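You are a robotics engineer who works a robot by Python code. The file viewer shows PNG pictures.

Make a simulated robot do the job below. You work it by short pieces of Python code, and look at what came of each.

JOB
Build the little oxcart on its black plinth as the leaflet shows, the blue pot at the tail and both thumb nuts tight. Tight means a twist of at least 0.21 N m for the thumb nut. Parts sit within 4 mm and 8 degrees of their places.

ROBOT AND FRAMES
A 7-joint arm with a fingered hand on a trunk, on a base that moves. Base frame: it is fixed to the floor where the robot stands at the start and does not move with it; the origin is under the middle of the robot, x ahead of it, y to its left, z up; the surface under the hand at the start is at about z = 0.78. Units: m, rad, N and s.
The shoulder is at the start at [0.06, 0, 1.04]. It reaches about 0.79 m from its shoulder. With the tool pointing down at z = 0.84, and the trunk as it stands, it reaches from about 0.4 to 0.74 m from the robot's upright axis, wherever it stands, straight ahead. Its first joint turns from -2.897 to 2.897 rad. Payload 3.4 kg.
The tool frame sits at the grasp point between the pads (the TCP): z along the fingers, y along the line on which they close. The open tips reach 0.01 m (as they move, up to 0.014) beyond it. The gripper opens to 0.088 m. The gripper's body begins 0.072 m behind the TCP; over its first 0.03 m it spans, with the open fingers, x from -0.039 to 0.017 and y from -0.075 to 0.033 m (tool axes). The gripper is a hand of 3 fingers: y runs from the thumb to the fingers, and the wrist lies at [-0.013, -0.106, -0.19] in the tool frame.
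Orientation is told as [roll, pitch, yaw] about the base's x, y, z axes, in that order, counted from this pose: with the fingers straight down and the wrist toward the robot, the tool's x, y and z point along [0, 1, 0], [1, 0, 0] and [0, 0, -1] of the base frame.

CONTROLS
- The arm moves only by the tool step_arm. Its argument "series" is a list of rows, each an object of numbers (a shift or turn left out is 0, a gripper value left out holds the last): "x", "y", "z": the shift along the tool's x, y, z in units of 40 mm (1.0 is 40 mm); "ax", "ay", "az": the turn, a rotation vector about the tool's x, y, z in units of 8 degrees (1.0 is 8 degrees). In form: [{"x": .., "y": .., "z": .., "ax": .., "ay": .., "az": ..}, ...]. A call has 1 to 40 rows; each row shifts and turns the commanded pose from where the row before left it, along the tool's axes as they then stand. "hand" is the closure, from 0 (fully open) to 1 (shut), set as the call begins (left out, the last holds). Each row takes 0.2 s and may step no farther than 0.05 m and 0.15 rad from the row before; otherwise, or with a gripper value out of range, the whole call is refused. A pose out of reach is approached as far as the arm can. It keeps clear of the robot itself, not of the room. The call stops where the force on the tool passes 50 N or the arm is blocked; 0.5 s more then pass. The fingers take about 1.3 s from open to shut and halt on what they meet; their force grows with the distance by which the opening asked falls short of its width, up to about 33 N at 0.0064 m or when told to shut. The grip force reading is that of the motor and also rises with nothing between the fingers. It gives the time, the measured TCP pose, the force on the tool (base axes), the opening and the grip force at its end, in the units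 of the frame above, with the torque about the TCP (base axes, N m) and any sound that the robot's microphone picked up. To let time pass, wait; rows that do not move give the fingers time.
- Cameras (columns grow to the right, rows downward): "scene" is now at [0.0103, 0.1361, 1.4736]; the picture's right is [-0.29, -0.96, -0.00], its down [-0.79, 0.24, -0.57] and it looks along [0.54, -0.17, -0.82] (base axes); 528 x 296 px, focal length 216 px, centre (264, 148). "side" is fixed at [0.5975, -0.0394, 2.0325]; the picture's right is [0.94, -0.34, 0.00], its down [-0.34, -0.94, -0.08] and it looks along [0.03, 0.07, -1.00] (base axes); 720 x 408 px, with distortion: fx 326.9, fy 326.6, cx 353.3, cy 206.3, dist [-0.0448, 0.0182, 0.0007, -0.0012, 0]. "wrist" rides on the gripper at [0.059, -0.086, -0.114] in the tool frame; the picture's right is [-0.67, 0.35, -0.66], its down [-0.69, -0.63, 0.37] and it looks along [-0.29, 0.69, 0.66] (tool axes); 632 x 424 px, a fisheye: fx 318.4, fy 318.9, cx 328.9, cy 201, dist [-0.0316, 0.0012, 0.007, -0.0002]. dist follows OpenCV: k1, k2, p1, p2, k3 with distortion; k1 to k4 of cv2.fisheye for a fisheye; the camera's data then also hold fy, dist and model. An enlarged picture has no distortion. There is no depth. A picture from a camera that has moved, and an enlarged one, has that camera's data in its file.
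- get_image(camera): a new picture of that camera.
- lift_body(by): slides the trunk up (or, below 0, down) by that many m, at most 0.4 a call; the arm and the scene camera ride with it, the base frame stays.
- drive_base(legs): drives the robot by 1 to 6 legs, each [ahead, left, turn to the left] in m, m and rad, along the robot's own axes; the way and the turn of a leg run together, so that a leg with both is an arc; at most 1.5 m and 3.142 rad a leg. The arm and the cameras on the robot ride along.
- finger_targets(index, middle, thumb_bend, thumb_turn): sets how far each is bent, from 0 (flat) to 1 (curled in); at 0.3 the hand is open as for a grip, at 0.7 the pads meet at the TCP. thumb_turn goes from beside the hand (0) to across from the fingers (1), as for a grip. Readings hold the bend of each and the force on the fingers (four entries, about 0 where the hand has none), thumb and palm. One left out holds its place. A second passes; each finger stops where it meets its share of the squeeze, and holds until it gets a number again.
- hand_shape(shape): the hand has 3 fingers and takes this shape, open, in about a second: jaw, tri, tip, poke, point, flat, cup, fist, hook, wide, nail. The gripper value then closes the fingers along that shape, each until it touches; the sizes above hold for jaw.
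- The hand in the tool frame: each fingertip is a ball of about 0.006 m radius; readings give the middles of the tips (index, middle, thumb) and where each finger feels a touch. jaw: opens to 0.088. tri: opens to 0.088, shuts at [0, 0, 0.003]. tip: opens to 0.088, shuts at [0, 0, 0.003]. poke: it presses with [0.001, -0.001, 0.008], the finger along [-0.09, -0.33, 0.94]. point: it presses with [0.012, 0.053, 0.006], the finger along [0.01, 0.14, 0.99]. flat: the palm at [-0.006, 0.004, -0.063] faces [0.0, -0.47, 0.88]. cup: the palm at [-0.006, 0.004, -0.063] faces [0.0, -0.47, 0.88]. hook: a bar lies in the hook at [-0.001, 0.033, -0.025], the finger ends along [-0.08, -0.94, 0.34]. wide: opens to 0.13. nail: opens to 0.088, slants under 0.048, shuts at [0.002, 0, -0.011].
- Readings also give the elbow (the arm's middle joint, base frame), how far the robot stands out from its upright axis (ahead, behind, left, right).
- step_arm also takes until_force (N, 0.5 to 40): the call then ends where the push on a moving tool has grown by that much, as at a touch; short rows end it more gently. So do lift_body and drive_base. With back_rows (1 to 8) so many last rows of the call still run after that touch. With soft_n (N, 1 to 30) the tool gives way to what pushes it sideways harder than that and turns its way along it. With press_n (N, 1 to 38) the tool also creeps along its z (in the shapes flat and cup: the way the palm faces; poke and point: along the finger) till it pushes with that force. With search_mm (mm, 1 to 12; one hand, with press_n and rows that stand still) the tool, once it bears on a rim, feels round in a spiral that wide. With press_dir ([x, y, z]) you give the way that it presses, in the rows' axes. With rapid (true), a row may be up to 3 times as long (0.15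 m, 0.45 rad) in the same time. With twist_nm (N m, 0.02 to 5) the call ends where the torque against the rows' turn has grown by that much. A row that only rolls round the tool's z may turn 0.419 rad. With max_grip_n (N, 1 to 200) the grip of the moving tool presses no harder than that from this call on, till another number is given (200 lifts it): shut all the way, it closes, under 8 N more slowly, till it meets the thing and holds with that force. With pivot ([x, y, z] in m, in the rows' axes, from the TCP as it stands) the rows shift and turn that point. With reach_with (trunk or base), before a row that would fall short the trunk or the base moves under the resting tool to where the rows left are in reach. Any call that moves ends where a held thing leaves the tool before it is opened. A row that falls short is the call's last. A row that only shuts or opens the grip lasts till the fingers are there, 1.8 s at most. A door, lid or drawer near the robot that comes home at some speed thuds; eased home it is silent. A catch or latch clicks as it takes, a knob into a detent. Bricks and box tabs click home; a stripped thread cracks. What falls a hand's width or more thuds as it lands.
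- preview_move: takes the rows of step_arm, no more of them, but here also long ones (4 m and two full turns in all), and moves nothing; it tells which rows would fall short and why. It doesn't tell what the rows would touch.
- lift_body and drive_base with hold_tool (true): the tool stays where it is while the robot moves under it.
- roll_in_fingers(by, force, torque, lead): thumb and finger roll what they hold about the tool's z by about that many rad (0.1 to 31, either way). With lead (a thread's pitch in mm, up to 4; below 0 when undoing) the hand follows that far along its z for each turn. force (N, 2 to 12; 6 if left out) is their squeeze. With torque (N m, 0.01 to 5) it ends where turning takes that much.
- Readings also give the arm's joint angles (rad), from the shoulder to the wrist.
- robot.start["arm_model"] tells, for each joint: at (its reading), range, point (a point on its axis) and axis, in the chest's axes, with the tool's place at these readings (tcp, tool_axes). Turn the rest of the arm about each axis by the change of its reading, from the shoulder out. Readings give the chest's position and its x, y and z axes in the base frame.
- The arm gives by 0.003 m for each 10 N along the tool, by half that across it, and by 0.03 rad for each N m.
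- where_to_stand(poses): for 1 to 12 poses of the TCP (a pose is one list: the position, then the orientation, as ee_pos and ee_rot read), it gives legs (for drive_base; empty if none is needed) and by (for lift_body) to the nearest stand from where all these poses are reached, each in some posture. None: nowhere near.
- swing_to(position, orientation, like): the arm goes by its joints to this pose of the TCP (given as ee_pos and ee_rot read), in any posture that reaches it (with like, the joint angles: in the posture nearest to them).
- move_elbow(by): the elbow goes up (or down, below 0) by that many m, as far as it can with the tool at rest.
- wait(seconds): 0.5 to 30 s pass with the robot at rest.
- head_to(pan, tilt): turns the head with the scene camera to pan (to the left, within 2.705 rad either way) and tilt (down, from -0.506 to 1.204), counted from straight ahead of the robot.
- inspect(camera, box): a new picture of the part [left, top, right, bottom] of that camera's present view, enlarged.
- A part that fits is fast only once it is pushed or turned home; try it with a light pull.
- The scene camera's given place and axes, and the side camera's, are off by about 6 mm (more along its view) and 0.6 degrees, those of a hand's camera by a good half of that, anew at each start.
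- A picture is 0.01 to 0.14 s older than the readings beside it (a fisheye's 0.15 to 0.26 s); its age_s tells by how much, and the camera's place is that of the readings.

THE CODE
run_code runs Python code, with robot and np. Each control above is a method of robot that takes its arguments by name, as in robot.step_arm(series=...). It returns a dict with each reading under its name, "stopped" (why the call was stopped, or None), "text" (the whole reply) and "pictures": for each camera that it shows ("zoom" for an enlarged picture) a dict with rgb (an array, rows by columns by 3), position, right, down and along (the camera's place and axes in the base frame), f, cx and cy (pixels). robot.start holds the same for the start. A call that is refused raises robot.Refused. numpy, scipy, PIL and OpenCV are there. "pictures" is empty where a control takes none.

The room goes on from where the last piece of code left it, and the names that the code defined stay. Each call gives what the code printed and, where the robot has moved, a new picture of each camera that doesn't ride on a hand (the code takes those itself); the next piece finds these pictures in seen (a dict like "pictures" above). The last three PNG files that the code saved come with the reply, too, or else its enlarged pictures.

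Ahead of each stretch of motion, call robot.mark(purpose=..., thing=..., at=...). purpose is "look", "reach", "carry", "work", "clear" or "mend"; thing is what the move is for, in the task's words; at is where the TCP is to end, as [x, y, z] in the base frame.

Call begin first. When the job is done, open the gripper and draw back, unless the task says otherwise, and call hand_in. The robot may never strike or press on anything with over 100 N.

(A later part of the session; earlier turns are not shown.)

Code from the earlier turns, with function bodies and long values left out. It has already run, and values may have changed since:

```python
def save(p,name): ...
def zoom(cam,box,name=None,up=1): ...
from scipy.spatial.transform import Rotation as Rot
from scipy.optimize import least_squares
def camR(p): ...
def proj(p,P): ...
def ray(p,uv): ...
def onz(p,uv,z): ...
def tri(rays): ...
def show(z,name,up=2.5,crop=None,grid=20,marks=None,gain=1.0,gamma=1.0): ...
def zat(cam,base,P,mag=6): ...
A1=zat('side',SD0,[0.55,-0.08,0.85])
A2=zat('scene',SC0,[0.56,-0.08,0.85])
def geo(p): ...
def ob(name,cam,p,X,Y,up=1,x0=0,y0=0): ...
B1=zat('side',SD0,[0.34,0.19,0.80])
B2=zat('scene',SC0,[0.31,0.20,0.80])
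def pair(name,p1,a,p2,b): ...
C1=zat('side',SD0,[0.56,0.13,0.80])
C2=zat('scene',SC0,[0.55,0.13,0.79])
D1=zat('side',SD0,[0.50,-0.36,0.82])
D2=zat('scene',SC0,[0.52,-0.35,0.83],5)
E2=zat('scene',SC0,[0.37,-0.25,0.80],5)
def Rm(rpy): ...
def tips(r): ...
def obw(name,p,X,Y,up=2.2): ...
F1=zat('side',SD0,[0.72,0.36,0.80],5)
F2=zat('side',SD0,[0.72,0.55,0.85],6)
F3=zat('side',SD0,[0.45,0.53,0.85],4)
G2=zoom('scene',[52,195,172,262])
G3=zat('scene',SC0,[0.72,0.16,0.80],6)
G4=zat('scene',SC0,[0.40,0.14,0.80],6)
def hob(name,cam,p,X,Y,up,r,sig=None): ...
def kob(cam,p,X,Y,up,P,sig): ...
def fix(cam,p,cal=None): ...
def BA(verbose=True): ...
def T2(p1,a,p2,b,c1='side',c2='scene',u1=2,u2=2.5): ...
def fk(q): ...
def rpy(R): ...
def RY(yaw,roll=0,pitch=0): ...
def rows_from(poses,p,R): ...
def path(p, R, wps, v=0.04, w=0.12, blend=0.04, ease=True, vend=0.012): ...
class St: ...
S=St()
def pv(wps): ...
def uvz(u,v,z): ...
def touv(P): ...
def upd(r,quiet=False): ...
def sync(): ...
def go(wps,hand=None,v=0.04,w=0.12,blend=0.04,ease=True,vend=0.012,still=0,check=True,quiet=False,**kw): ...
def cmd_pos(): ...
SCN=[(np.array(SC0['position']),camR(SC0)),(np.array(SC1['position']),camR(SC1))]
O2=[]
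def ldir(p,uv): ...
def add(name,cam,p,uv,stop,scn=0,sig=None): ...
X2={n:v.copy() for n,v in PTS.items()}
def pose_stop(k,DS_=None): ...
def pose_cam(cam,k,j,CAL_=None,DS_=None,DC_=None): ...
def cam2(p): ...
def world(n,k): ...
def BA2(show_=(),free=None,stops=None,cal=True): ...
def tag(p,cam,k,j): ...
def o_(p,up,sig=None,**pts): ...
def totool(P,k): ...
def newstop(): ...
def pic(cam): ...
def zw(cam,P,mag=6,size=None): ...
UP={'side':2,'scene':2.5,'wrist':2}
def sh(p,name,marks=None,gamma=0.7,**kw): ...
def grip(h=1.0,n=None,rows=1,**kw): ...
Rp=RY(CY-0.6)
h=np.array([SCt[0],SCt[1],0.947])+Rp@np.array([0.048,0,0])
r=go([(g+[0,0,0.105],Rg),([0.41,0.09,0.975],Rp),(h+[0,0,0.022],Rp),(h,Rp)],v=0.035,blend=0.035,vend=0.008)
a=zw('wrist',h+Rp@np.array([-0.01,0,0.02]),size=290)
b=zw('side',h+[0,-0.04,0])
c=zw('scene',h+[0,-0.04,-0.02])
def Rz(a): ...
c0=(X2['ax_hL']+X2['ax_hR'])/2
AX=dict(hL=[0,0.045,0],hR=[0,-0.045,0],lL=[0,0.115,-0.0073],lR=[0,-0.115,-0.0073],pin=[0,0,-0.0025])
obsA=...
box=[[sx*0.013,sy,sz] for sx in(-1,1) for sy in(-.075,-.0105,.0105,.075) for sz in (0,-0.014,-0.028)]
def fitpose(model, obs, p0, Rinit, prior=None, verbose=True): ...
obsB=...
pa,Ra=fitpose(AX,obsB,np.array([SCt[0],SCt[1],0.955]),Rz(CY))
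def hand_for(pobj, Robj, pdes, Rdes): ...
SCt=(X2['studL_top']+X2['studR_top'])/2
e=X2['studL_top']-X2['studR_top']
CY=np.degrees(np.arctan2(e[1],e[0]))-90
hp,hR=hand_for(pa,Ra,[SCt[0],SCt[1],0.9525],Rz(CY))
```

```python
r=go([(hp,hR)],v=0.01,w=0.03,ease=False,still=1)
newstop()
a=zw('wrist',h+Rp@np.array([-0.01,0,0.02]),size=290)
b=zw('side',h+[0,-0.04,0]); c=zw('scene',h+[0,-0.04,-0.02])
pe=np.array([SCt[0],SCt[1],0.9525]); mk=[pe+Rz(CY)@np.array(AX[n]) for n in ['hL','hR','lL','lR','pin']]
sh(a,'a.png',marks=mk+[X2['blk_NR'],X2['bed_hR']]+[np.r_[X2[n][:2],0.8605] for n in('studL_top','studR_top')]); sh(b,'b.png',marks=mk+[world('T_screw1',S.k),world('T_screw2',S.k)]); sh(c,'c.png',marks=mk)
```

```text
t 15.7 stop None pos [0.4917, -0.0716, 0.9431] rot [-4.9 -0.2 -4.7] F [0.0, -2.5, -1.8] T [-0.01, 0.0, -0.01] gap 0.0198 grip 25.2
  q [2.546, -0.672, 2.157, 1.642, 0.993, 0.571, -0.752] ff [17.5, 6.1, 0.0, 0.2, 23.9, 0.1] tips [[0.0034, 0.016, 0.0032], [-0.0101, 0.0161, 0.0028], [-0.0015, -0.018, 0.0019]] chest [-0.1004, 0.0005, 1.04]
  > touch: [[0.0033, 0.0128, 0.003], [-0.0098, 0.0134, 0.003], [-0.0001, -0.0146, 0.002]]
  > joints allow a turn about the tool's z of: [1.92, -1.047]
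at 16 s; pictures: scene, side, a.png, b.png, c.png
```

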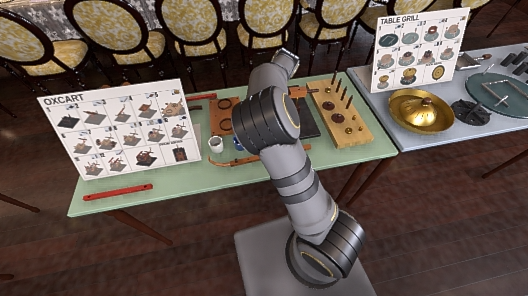

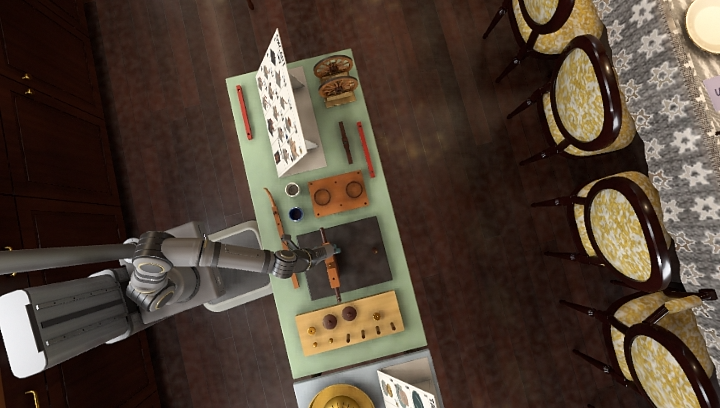

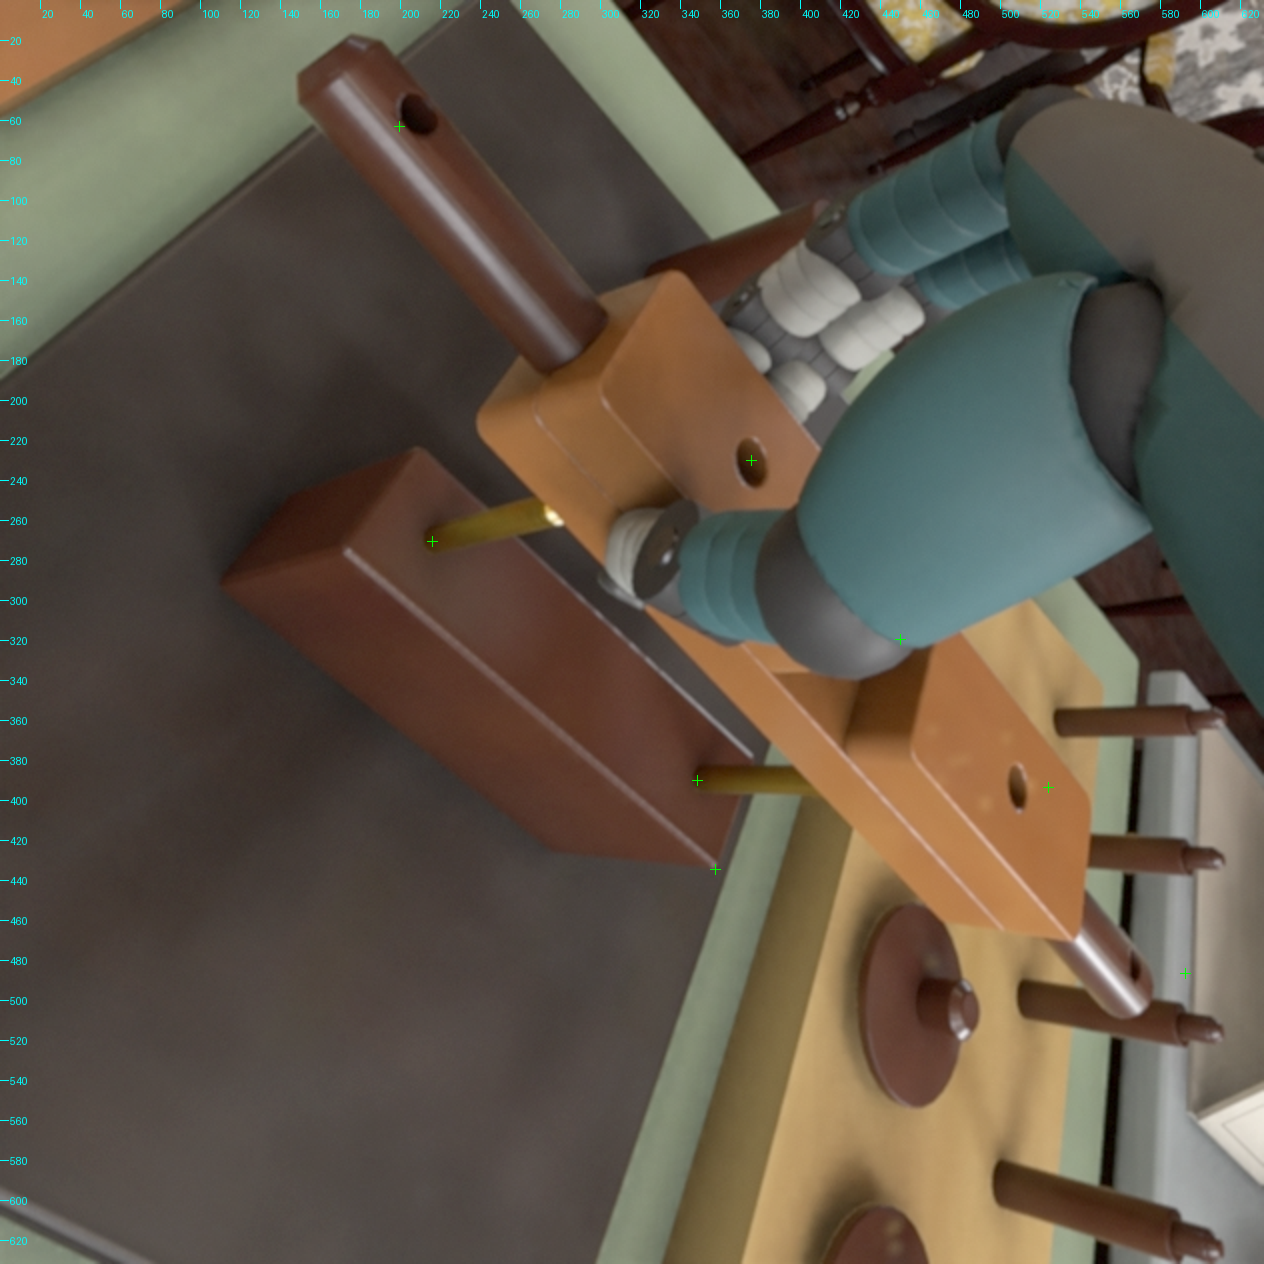

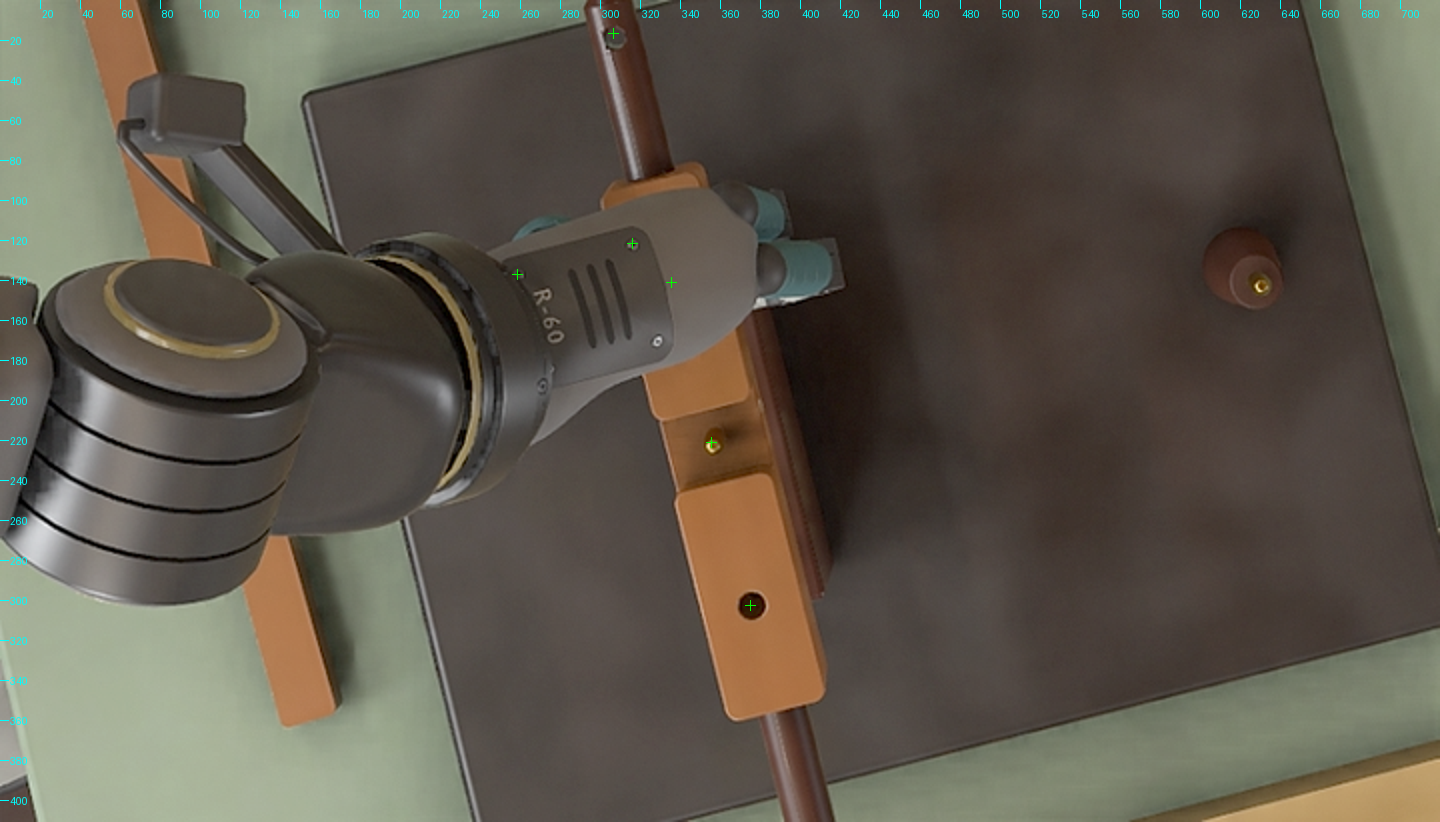

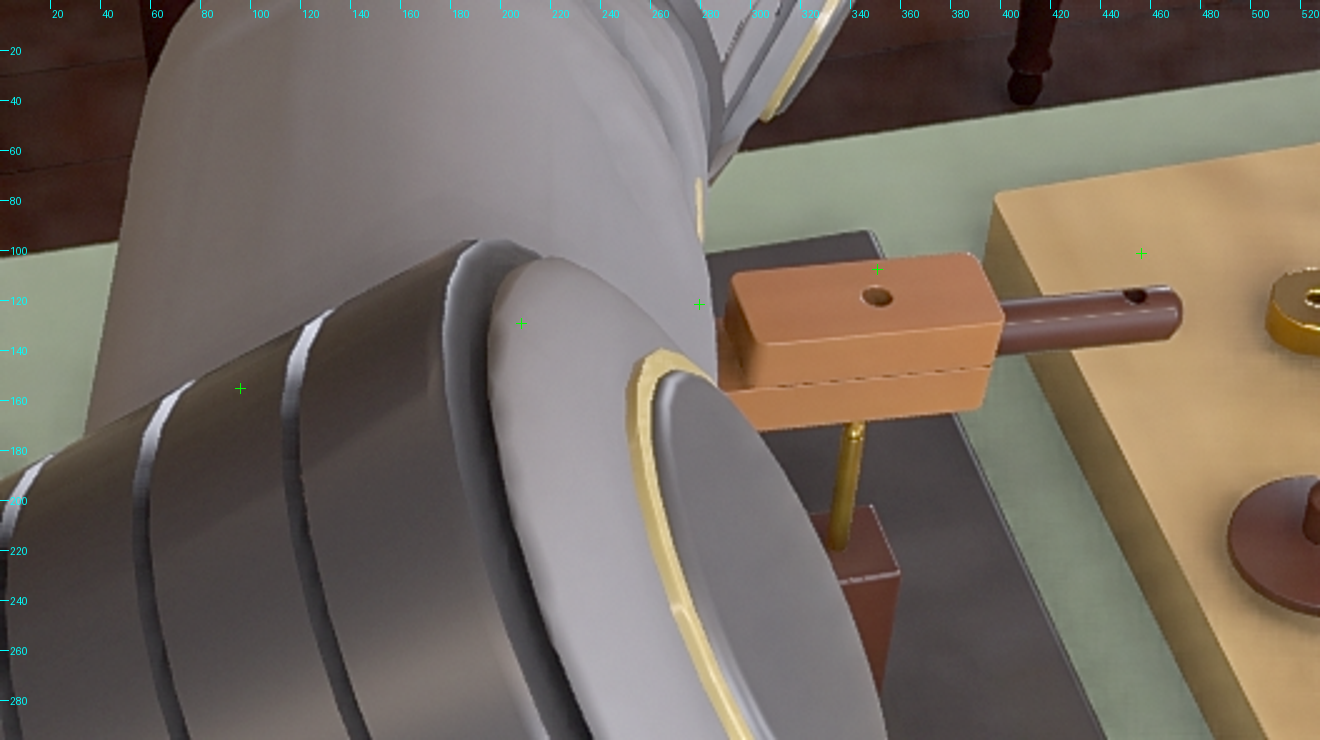

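```python
obsB=[(a,'hL',752,462),(a,'hR',1017.5,788),(a,'lL',418,115,.0003),(a,'lR',1135,964,.0004),(b,'hR',752,605),(b,'pin',712,446),(b,'lL',615,37),(c,'lR',1135,296),(c,'hR',877,296),(c,'nt',880,334),(c,'nb',880,420),(a,'nb',520,478),(a,'nb',860,832)]
pa,Ra=fitpose(AX,obsB,np.array([SCt[0],SCt[1],0.955]),Rz(CY))
print(pa+Ra@[0,0.045,-0.028],pa+Ra@[0,-0.045,-0.028]); print(X2['studL_top'],X2['studR_top'])
print(robot.wait(seconds=0.5)['text'].split('finger_gap')[0])
```

```text
pose [ 0.4863 -0.1202  0.9483] rpy [ 3.95 -0.04 -5.73] res mm [0.47, 0.56, 0.48, 1.3, 0.21, 0.83, 0.31, 0.96, 0.71, 1.3, 1.4, 0.36, 0.41] sd [0.12 0.44 0.08] [0.12 0.12 0.15]
[ 0.491  -0.0737  0.9235] [ 0.482  -0.163   0.9173]
[ 0.4905 -0.0745  0.9193] [ 0.4819 -0.164   0.9193]
time_s: 16.2
ee_pos: [0.4918, -0.0714, 0.9431]
ee_rot: [-0.085, -0.004, -0.082]
contact_force: [-0.6, -2.1, -0.7]
mean force: [-0.86, -1.37, -1.19]
torque: [0.06, 0.0, -0.06]
at 16 s; pictures: scene, side
```

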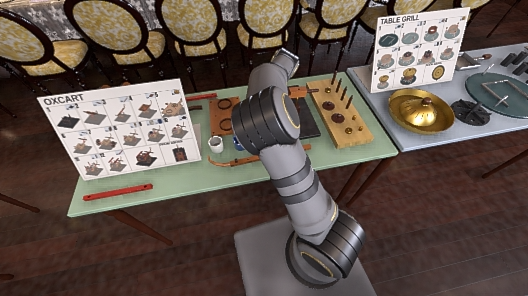

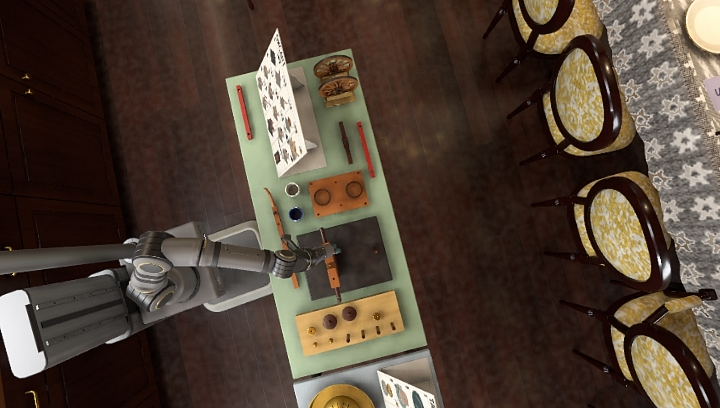

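```python
def down(dz,f=6,step=0.005,dxy=(0,0),**kw):
    n=int(np.ceil(abs(dz)/step)); tgt=S.p+[dxy[0],dxy[1],-dz]
    ps=[(S.p+(tgt-S.p)*(i+1)/n,S.R) for i in range(n)]
    r=upd(robot.step_arm(series=rows_from(ps,S.p,S.R),until_force=f,**kw))
    S.p=tgt
    if r['stopped'] or 'soft_n' in kw or 'press_n' in kw: S.p=cmd_pos()
    print('  cmd',S.p)
    return r
r=down(0.068,f=8,dxy=(0,-0.0003))
newstop()
a=zw('wrist',S.p+Rp@np.array([-0.01,0,0.02]),size=290); c=zw('scene',S.p+[0,-0.04,-0.02])
sh(a,'a.png'); sh(c,'c.png')
```

```text
t 19.4 stop None pos [0.4927, -0.0727, 0.8804] rot [-5.  -0.4 -4.7] F [-0.6, -0.1, 6.6] T [-0.01, 0.0, -0.01] gap 0.0197 grip 25.0
  q [2.515, -0.873, 2.105, 1.689, 1.401, 0.562, -1.025] ff [16.8, 7.4, 0.0, 0.0, 25.0, 0.1] tips [[0.0034, 0.016, 0.0032], [-0.011, 0.0168, 0.0033], [-0.0002, -0.0192, 0.0022]] chest [-0.1007, 0.0008, 1.0393]
  > touch: [[0.0024, 0.0127, 0.0031], [-0.01, 0.0132, 0.0036], [-0.0013, -0.0147, 0.0017]]
  > joints allow a turn about the tool's z of: [1.92, -1.047]
  cmd [ 0.4923 -0.0717  0.8755]
at 19 s; pictures: scene, side, a.png, c.png
```

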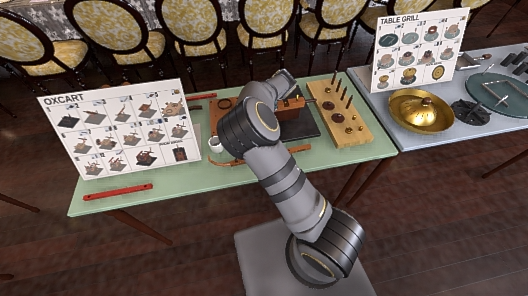

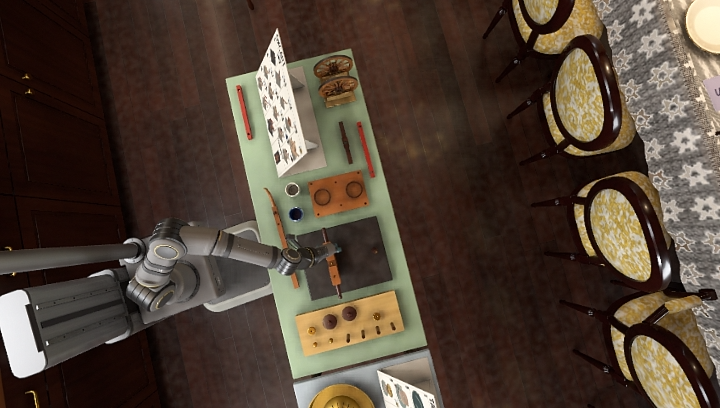

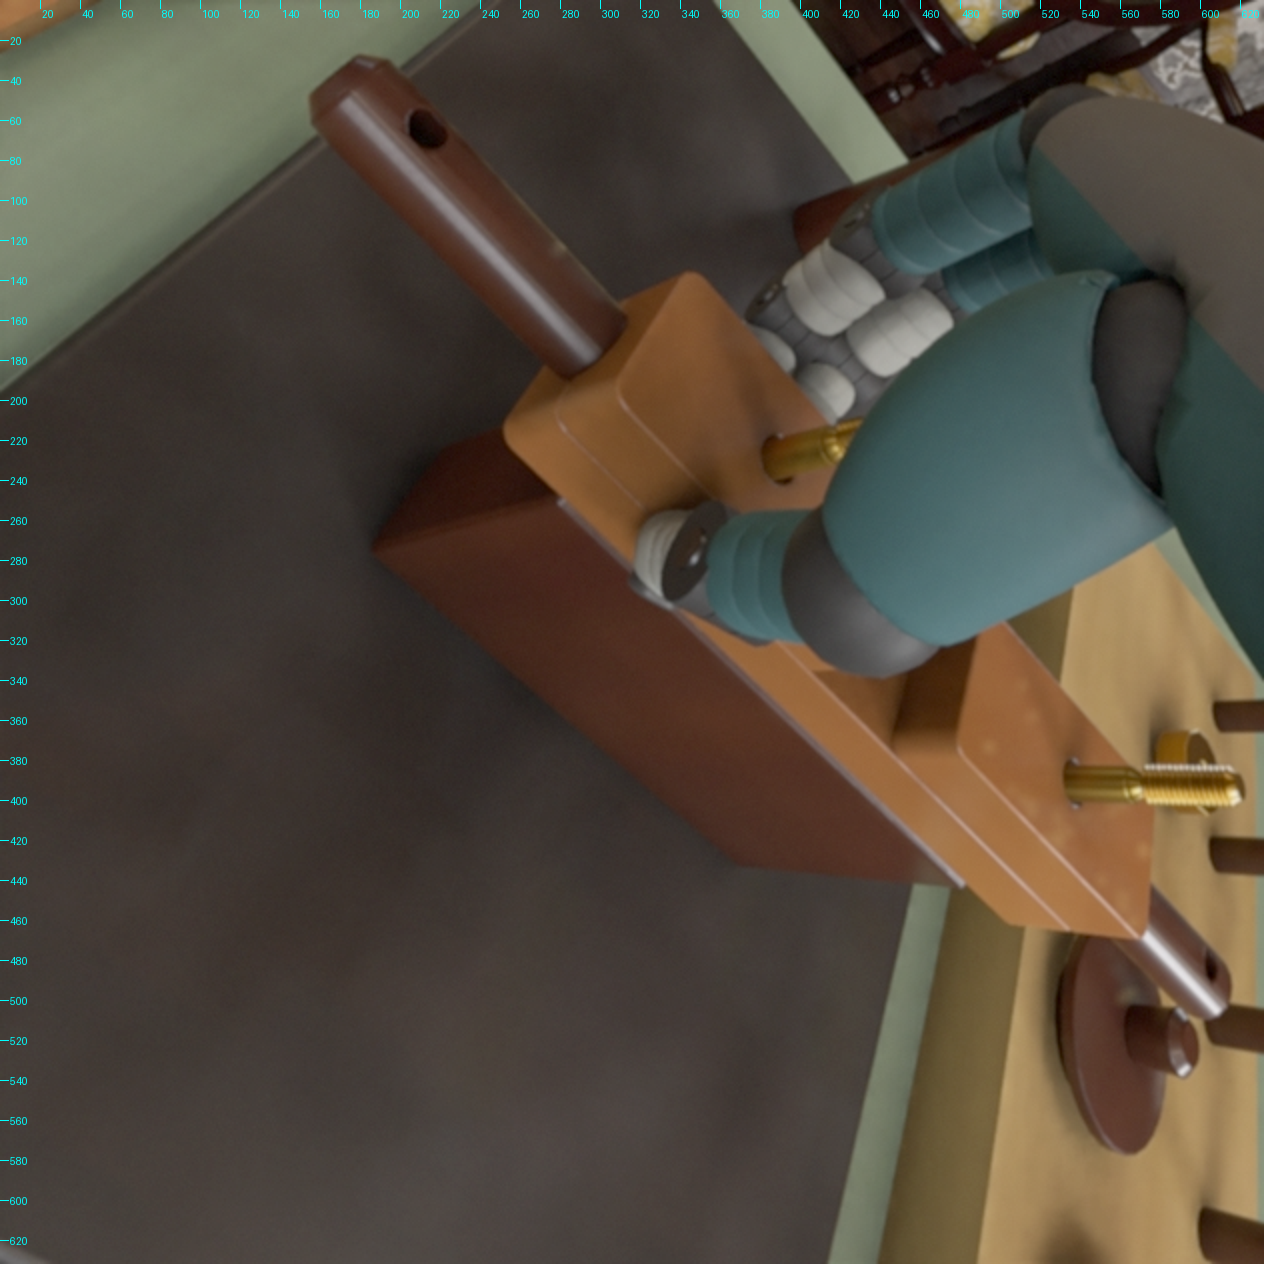

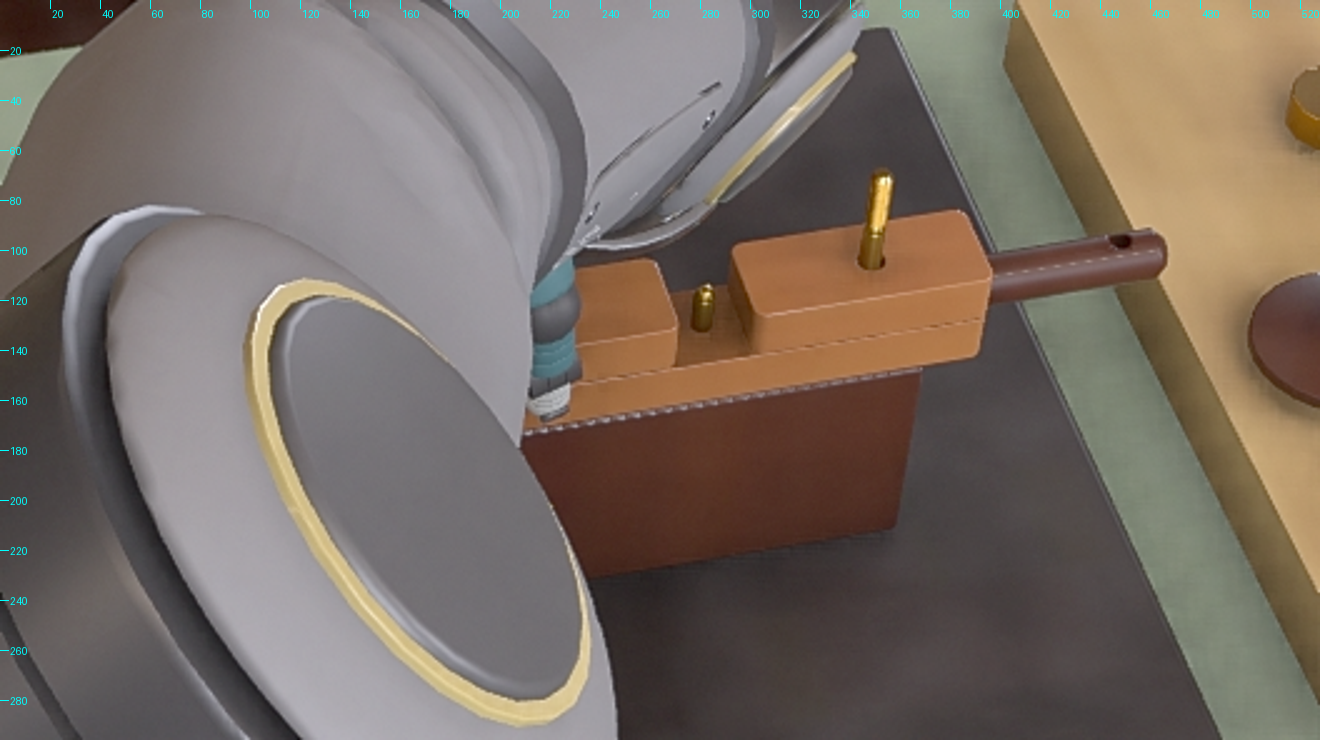

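```python
tag(B1,'side',0,0);tag(B2,'scene',0,0);tag(E2,'scene',0,0);tag(A1,'side',0,0);tag(G4,'scene',0,0);tag(C1,'side',0,0);tag(C2,'scene',0,0);tag(D1,'side',0,0);tag(D2,'scene',0,0);tag(F1,'side',0,0);tag(F2,'side',0,0);tag(F3,'side',0,0);tag(G3,'scene',0,0);tag(G2,'scene',0,0);tag(A2,'scene',0,0)
def at(p,X,Y,z,up=None): return onz(cam2(p),np.array([X,Y],float)/(up or UP[p['cam']]),z)
def t2(*obs): return tri([ray(cam2(p),np.array([X,Y],float)/UP[p['cam']]) for p,X,Y in obs])
e=X2['pole_hF']-X2['pole_hR']; PYAW=np.degrees(np.arctan2(e[1],e[0])); print(PYAW,X2['pole_hR'],X2['pole_hF'])
def pl(P): return (P-X2['pole_hR'])@Rz(PYAW)
for nm,P in dict(tail1=at(E2,501,555,.7937),tail2=at(E2,522,601,.7937),fr1=at(B1,757,527,.7937),fr2=at(B1,811,514,.7937),peg=X2['pole_peg'],tip=X2['pole_tip']).items(): print(nm,pl(P))
# horn centre line: scene rays cut with the pole's mid plane
n=Rz(PYAW)[:,1]
for uv in [(918,222),(815,239),(700,231),(596,193),(579,130)]:
    o,dd=ray(cam2(B2),np.array(uv)/2.5); P=o+dd*((X2['pole_hR']-o)@n)/(dd@n); print(pl(P))
print((X2['post_sh']-SCt)@Rz(CY),(X2['post_top']-SCt)@Rz(CY))
```

```text
86.87715694711734 [ 0.3284 -0.0805  0.7936] [0.3371 0.0792 0.7936]
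tail1 [-0.0897 -0.0086  0.0001]
tail2 [-0.0896  0.0073  0.0001]
fr1 [0.2302 0.0082 0.0001]
fr2 [ 0.2293 -0.0094  0.0001]
peg [0.2048 0.     0.0158]
tip [ 0.2928 -0.      0.0742]
[ 0.2306  0.     -0.0064]
[ 0.2542 -0.     -0.0028]
[0.2777 0.     0.0147]
[ 0.2952 -0.      0.0441]
[ 0.2928 -0.      0.0737]
[ 0.1594 -0.0002 -0.0439] [ 0.1597 -0.0001 -0.0242]
at 19 s; pictures: none, as the robot has not moved
```

```python
Rg=RY(PYAW-90); g=X2['pole_hR']+Rz(PYAW)@[0.099,0,0]; g[2]=0.7912
robot.mark(purpose='clear',thing='axle',at=[S.p[0],S.p[1],0.945])
r=grip(0.615)
print(cmd_pos(),S.p)
S.p=cmd_pos()
robot.mark(purpose='reach',thing='pole',at=g.tolist())
wp=[(np.r_[S.p[:2],0.955],None),([0.38,-0.005,0.93],Rg),(g+[0,0,0.075],Rg),(g+[0,0,0.035],Rg)]
r=go(wp,v=0.035,blend=0.025)
newstop()
a=zw('wrist',g,size=330); sh(a,'a.png',marks=[X2['pole_hF'],X2['pole_hR'],X2['pole_peg'],g*[1,1,0]+[0,0,.7936]])
b=zw('side',[0.43,-0.05,0.85],5); sh(b,'b.png')
```

```text
t 21.4 stop None pos [0.4932, -0.0729, 0.8802] rot [-5.  -0.4 -4.7] F [-0.2, 0.1, 0.6] T [0.02, -0.01, 0.01] gap 0.0343 grip 0.1
  q [2.515, -0.871, 2.103, 1.691, 1.401, 0.56, -1.025] ff [0.1, 0.0, 0.0, 0.1, 0.0, 0.0] tips [[0.0048, 0.0226, 0.0028], [-0.0109, 0.0228, 0.0025], [-0.0001, -0.0256, 0.0024]] chest [-0.1006, 0.0012, 1.0396]
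  > mean force: [-0.74, -0.43, 1.05]
  > joints allow a turn about the tool's z of: [1.92, -1.047]
[ 0.4929 -0.071   0.8768] [ 0.4923 -0.0717  0.8755]
t 24.3 stop None pos [0.3343, 0.0182, 0.8265] rot [-0.1  0.1 -2.8] F [0.9, 0.0, 0.2] T [0.02, -0.01, -0.01] gap 0.0344 grip 0.0
  q [1.986, -0.611, 1.997, 2.428, 2.175, 0.433, -1.77] ff [0.1, 0.0, 0.0, 0.0, 0.0, 0.0] tips [[0.0048, 0.0226, 0.0028], [-0.0091, 0.0227, 0.0029], [0.0005, -0.0237, 0.0018]] chest [-0.1009, 0.0014, 1.0397]
  > joints allow a turn about the tool's z of: [1.571, -2.618]
at 24 s; pictures: scene, side, a.png, b.png
```

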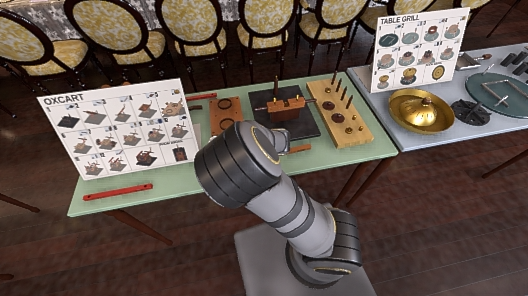

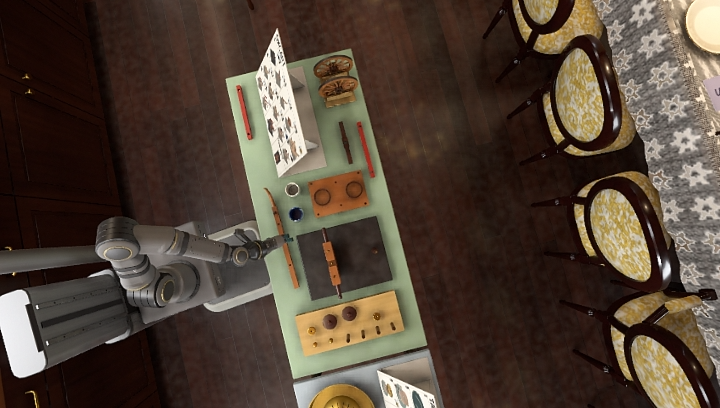

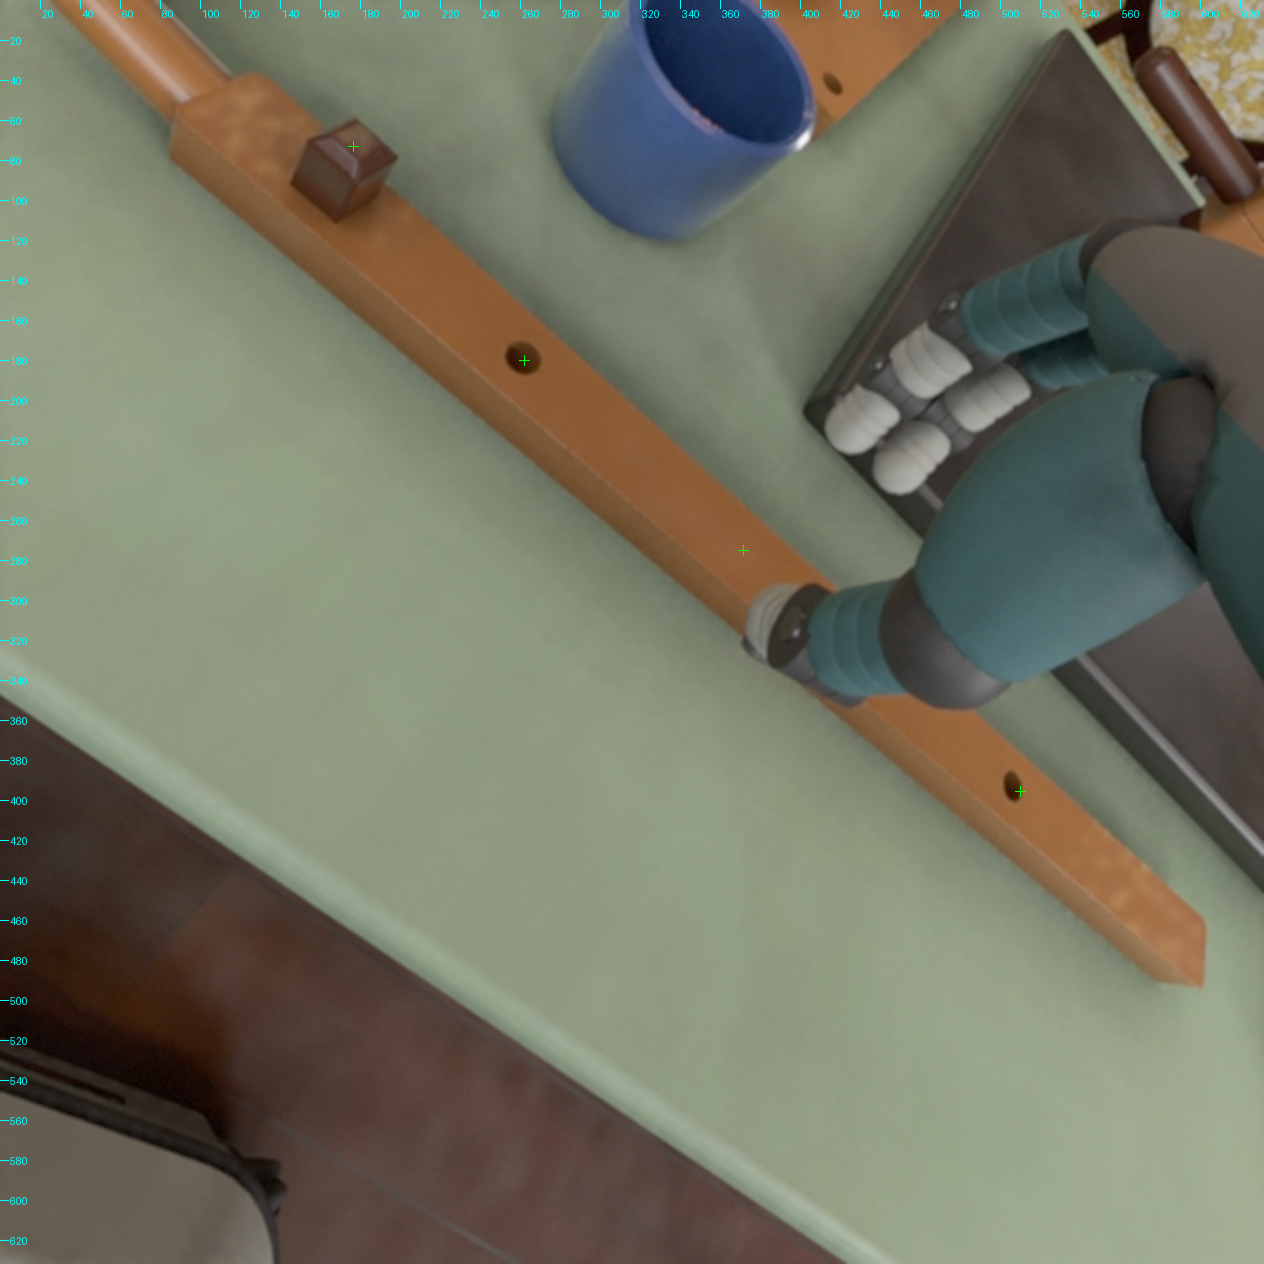

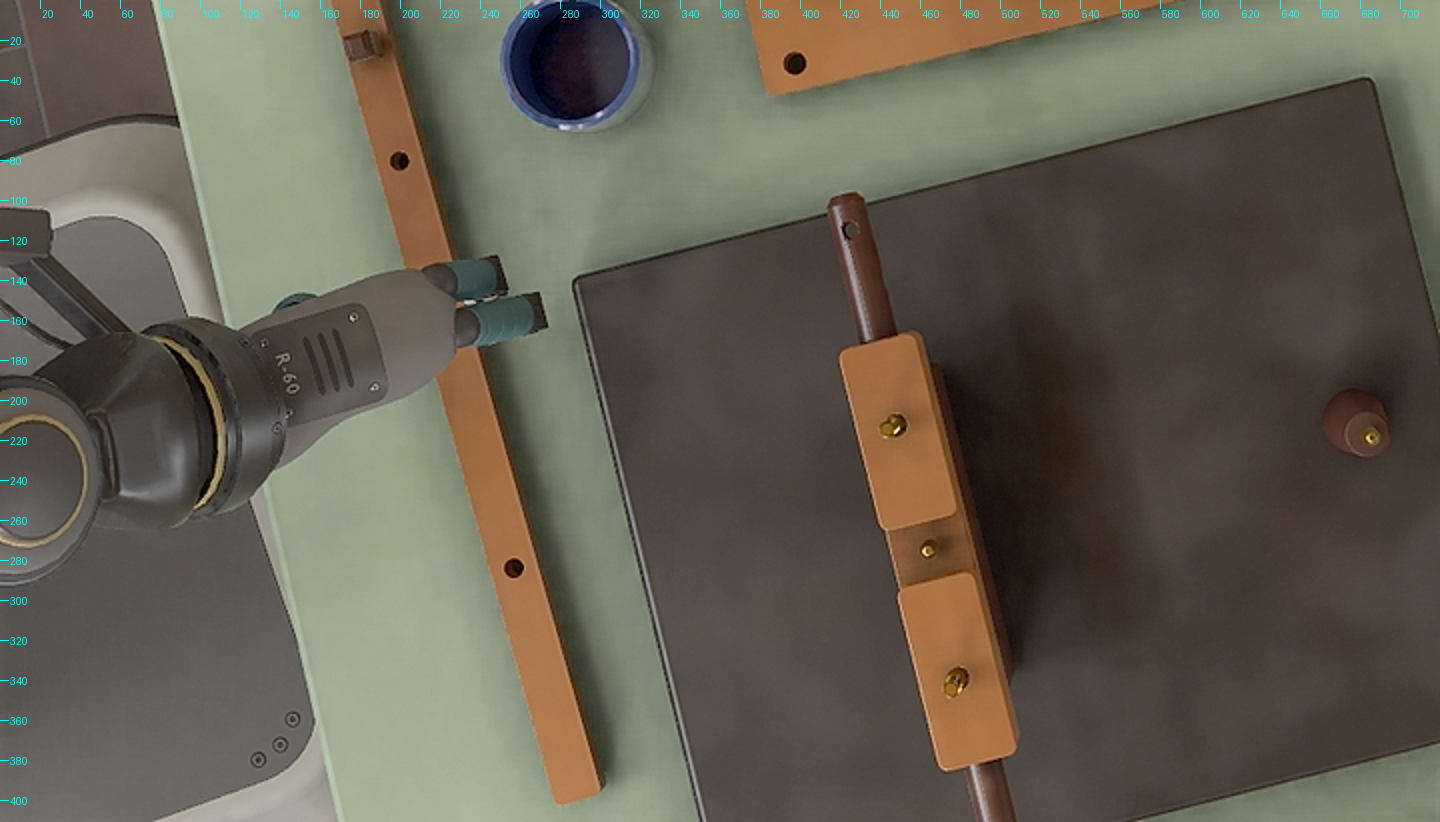

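```python
o_(a,2,0.0002,pole_hF=(523,358),pole_hR=(1012,786)); o_(a,2,0.0004,bed_FR=(833,84))
o_(b,2,T_screw1=(354,317),T_screw2=(265,343),studL_top=(888,429),studR_top=(953,688),post_top=(1372,437))
NOTCH=at(b,927.5,551,0.886); LHOLE=at(b,851,230,0.881); print(NOTCH,LHOLE,(LHOLE-SCt)@Rz(CY),(NOTCH-SCt)@Rz(CY))
r=go([(g,Rg)],v=0.015,vend=0.006)
r=grip(1.0,25)
print(robot.preview_move(series=rows_from(path(S.p,S.R,[(g+[0,0,0.08],Rg),(np.array([0.39,-0.01,0.96]),RY(-40)),(np.array([0.455,-0.075,0.965]),RY(-90))],v=0.035),S.p,S.R))['text'])
```

```text
[ 0.4863 -0.1202  0.886 ] [ 0.4976 -0.0058  0.881 ] [ 0.0005  0.114  -0.0383] [ 0.0002 -0.001  -0.0333]
t 25.5 stop None pos [0.3319, 0.017, 0.7912] rot [-0.1 -0.1 -3.3] F [-0.5, 0.3, -0.1] T [0.0, 0.01, -0.04] gap 0.0344 grip 0.0
  q [2.046, -0.798, 2.093, 2.407, 2.36, 0.552, -1.817] ff [0.0, 0.0, 0.0, 0.1, 0.0, 0.1] tips [[0.0048, 0.0226, 0.0028], [-0.0091, 0.0227, 0.0029], [0.0005, -0.0237, 0.0018]] chest [-0.1009, 0.0014, 1.0398]
  > joints allow a turn about the tool's z of: [1.396, -2.443]
t 27.1 stop None pos [0.3318, 0.0172, 0.7913] rot [-0.1 -0.1 -3.3] F [-0.4, -0.3, 0.2] T [0.01, -0.02, -0.01] gap 0.0128 grip 24.8
  q [2.046, -0.798, 2.093, 2.407, 2.361, 0.553, -1.817] ff [15.2, 6.1, 0.0, 0.0, 21.3, 0.0] tips [[0.0038, 0.0117, 0.0044], [-0.009, 0.0119, 0.003], [-0.0009, -0.0128, 0.0022]] chest [-0.1009, 0.0014, 1.0397]
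  > mean force: [0.03, 0.11, 0.32]
  > touch: [[0.0038, 0.0084, 0.0045], [-0.0082, 0.0085, 0.0032], [0.0001, -0.0102, 0.0017]]
  > joints allow a turn about the tool's z of: [1.396, -2.443]
every row is in reach
fingertips at the last pose, as now bent (base frame): [[0.459, -0.086, 0.961], [0.446, -0.088, 0.962], [0.455, -0.062, 0.963]]
at 27 s; pictures: scene, side
```

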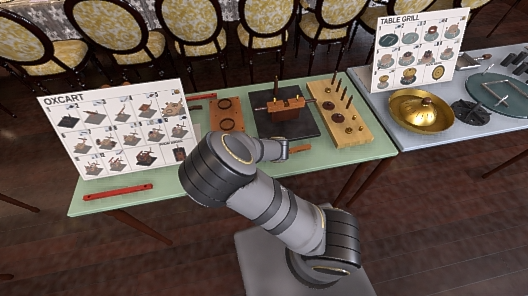

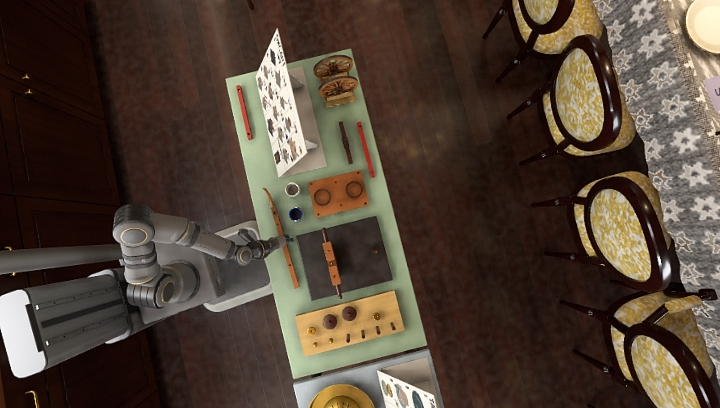

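```python
PP=SCt+Rz(CY)@[0.099,0,0]; 
robot.mark(purpose='carry',thing='pole',at=[PP[0],PP[1],0.886])
r=go([(g+[0,0,0.09],Rg),([0.385,-0.015,0.96],RY(-35)),([0.45,-0.072,0.96],RY(-90))],v=0.03,w=0.11,blend=0.05,vend=0.008)
newstop()
a=zw('wrist',S.p,size=400); sh(a,'a.png')
```

```text
t 31.5 stop None pos [0.4494, -0.0702, 0.9598] rot [ -0.2  -0.2 -89.9] F [0.6, -0.2, 0.0] T [-0.03, 0.03, 0.0] gap 0.0098 grip 25.2
  q [2.311, -1.227, 1.609, 1.342, 0.651, 1.306, 1.126] ff [17.8, 6.4, 0.1, 0.0, 24.1, 0.0] tips [[0.0048, 0.0099, 0.004], [-0.0094, 0.0114, 0.0032], [-0.0009, -0.0128, 0.0022]] chest [-0.1005, 0.0013, 1.0393]
  > touch: [[0.0054, 0.0083, 0.003], [-0.0097, 0.0068, 0.0031], [-0.0002, -0.01, 0.0026]]
  > joints allow a turn about the tool's z of: [0.698, -2.793]
at 32 s; pictures: scene, side, a.png
```

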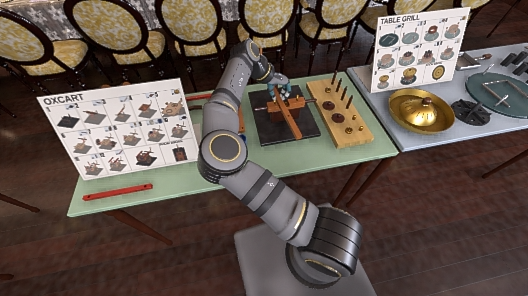

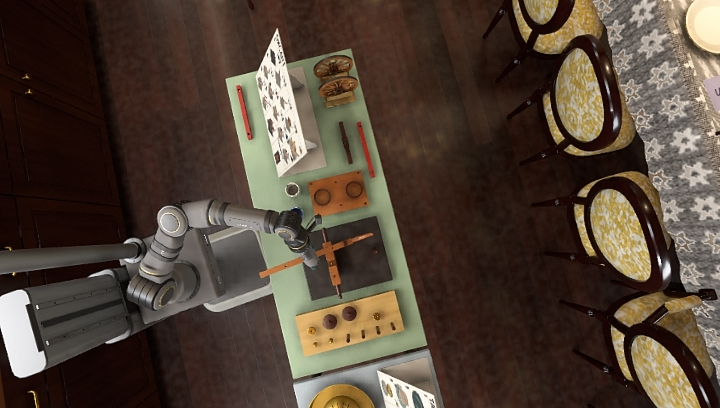

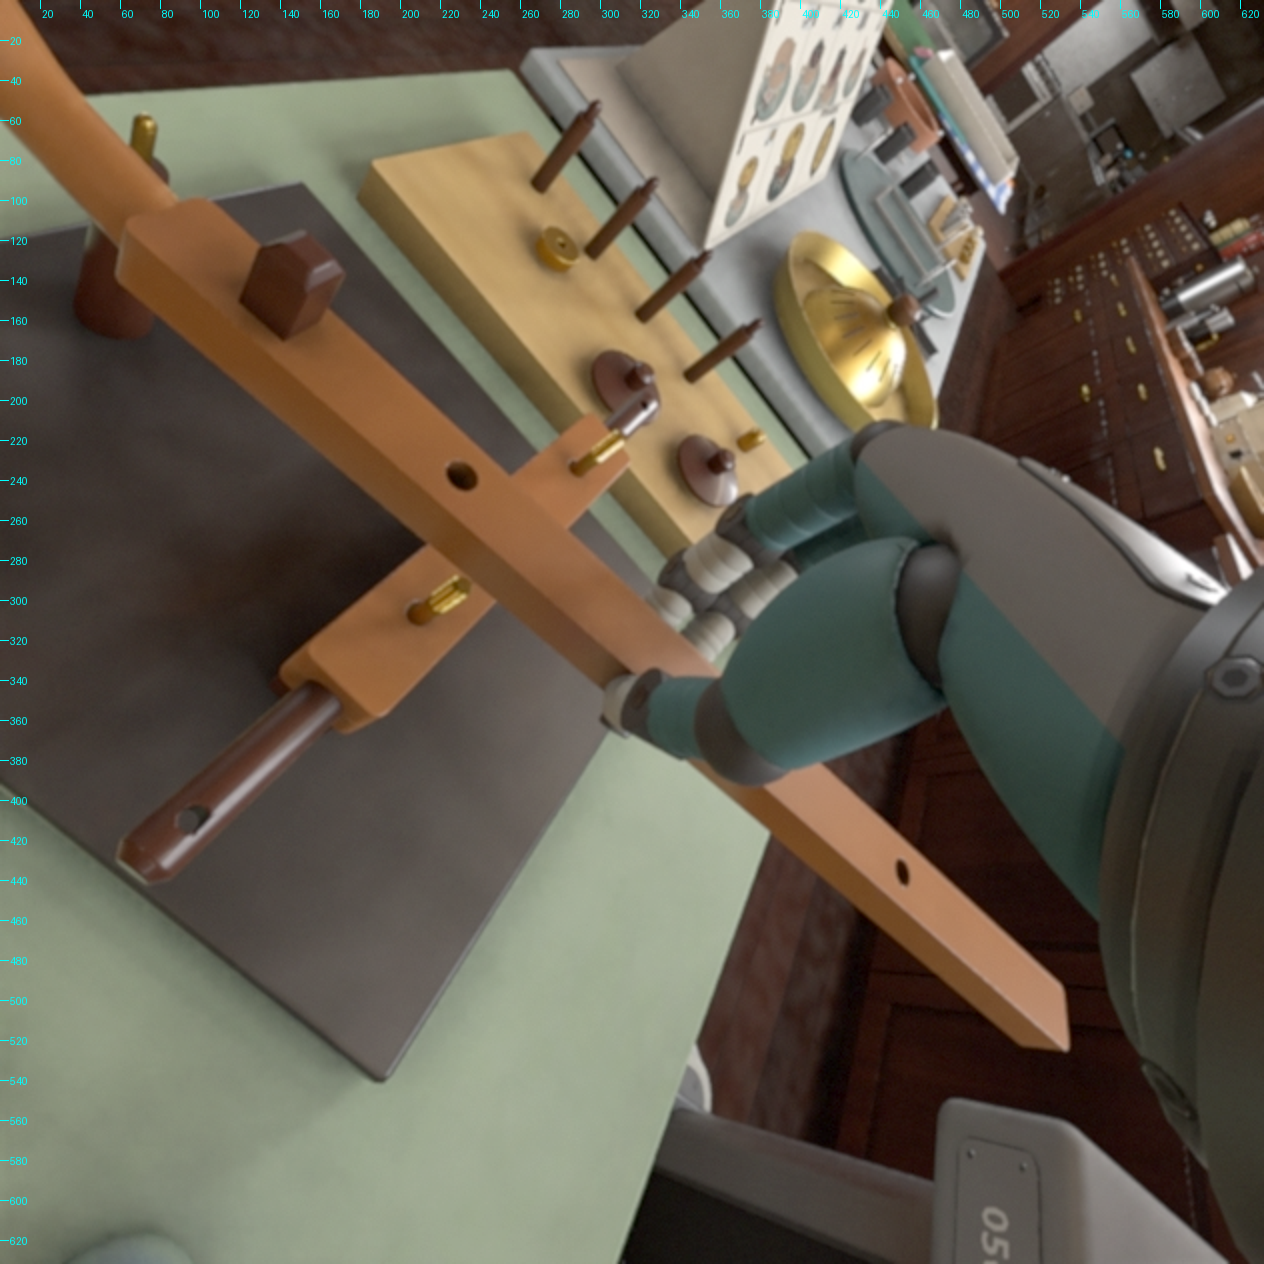

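```python
o_(a,2,0.0006,post_top=(146,121),studL_top=(463,586),studR_top=(618,440),nutF=(562,244),lidF=(647,371),lidN=(728,459))
def after_drive():
    S.R=Rm(S.r['ee_rot']); S.p=np.array(S.r['ee_pos'],float)
    # commanded orientation from the preview of long shifts
    tp=np.array(S.r['fingertips'])
    def pvp(s):
        r=robot.preview_move(series=[dict(x=s[0]/.04,y=s[1]/.04,z=s[2]/.04)])
        return np.array(r['fingertips at the last pose, as now bent (base frame)']).mean(0)
    M=np.array([(pvp(e*1.9)-pvp(-e*1.9))/3.8 for e in np.eye(3)]).T
    u,s,vt=np.linalg.svd(M); Rc=u@vt
    if Rot.from_matrix(Rc@S.R.T).magnitude()<0.03 and abs(s-1).max()<0.01: S.R=Rc
    else: print('no cmd rot',M)
    S.p=cmd_pos(); print('cmd',S.p,np.degrees(rpy(S.R)))
def newscene():
    p=robot.get_image(camera='scene')['pictures']['scene']; SCN.append((np.array(p['position']),camR(p))); S.j=len(SCN)-1
def drive(legs,**kw):
    r=upd(robot.drive_base(legs=legs,**kw)); print(r['robot x, y, heading']); after_drive(); newscene(); newstop(); return r
r=drive([[0.14,0.003,-0.096]])
a=zw('wrist',S.p+[0,0,-0.03],size=340); sh(a,'a.png',marks=[X2['post_top'],NOTCH,X2['studL_top'],X2['studR_top']])
b=zw('side',S.p+[0.0,0,0],6); sh(b,'b.png',marks=[X2['studL_top'],X2['studR_top'],world('T_screw1',S.k),world('T_screw2',S.k)])
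c=zw('scene',S.p+[-0.03,0,-0.03],5); sh(c,'c.png',marks=[X2['studL_top'],X2['studR_top'],X2['blk_NR'],X2['post_top'],X2['pl_FR']])
```

```text
t 33.1 stop None pos [0.5795, -0.1267, 0.9603] rot [ -0.1  -0.2 -95.5] F [0.3, 0.5, 0.4] T [-0.05, -0.01, 0.01] gap 0.0098 grip 24.9
  q [2.311, -1.229, 1.609, 1.342, 0.651, 1.306, 1.126] ff [17.8, 6.4, 0.0, 0.1, 24.3, 0.0] tips [[0.0048, 0.0099, 0.004], [-0.0094, 0.0114, 0.0032], [-0.0009, -0.0128, 0.0022]] chest [0.0396, -0.0024, 1.039]
  > touch: [[0.0053, 0.0068, 0.0033], [-0.0102, 0.0082, 0.0018], [-0.0002, -0.0101, 0.0021]]
[0.0356, -0.0021, -0.097]
Traceback (most recent call last):
  File "code41", line 19, in <module>
    r=drive([[0.14,0.003,-0.096]])
  File "code41", line 18, in drive
    r=upd(robot.drive_base(legs=legs,**kw)); print(r['robot x, y, heading']); after_drive(); newscene(); newstop(); return r
                                                                              ~~~~~~~~~~~^^
  File "code41", line 10, in after_drive
    M=np.array([(pvp(e*1.9)-pvp(-e*1.9))/3.8 for e in np.eye(3)]).T
                 ~~~^^^^^^^
  File "code41", line 8, in pvp
    r=robot.preview_move(series=[dict(x=s[0]/.04,y=s[1]/.04,z=s[2]/.04)])
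Refused: 47.5 is not a number from -37.5 to 37.5
at 33 s; pictures: scene, side
```

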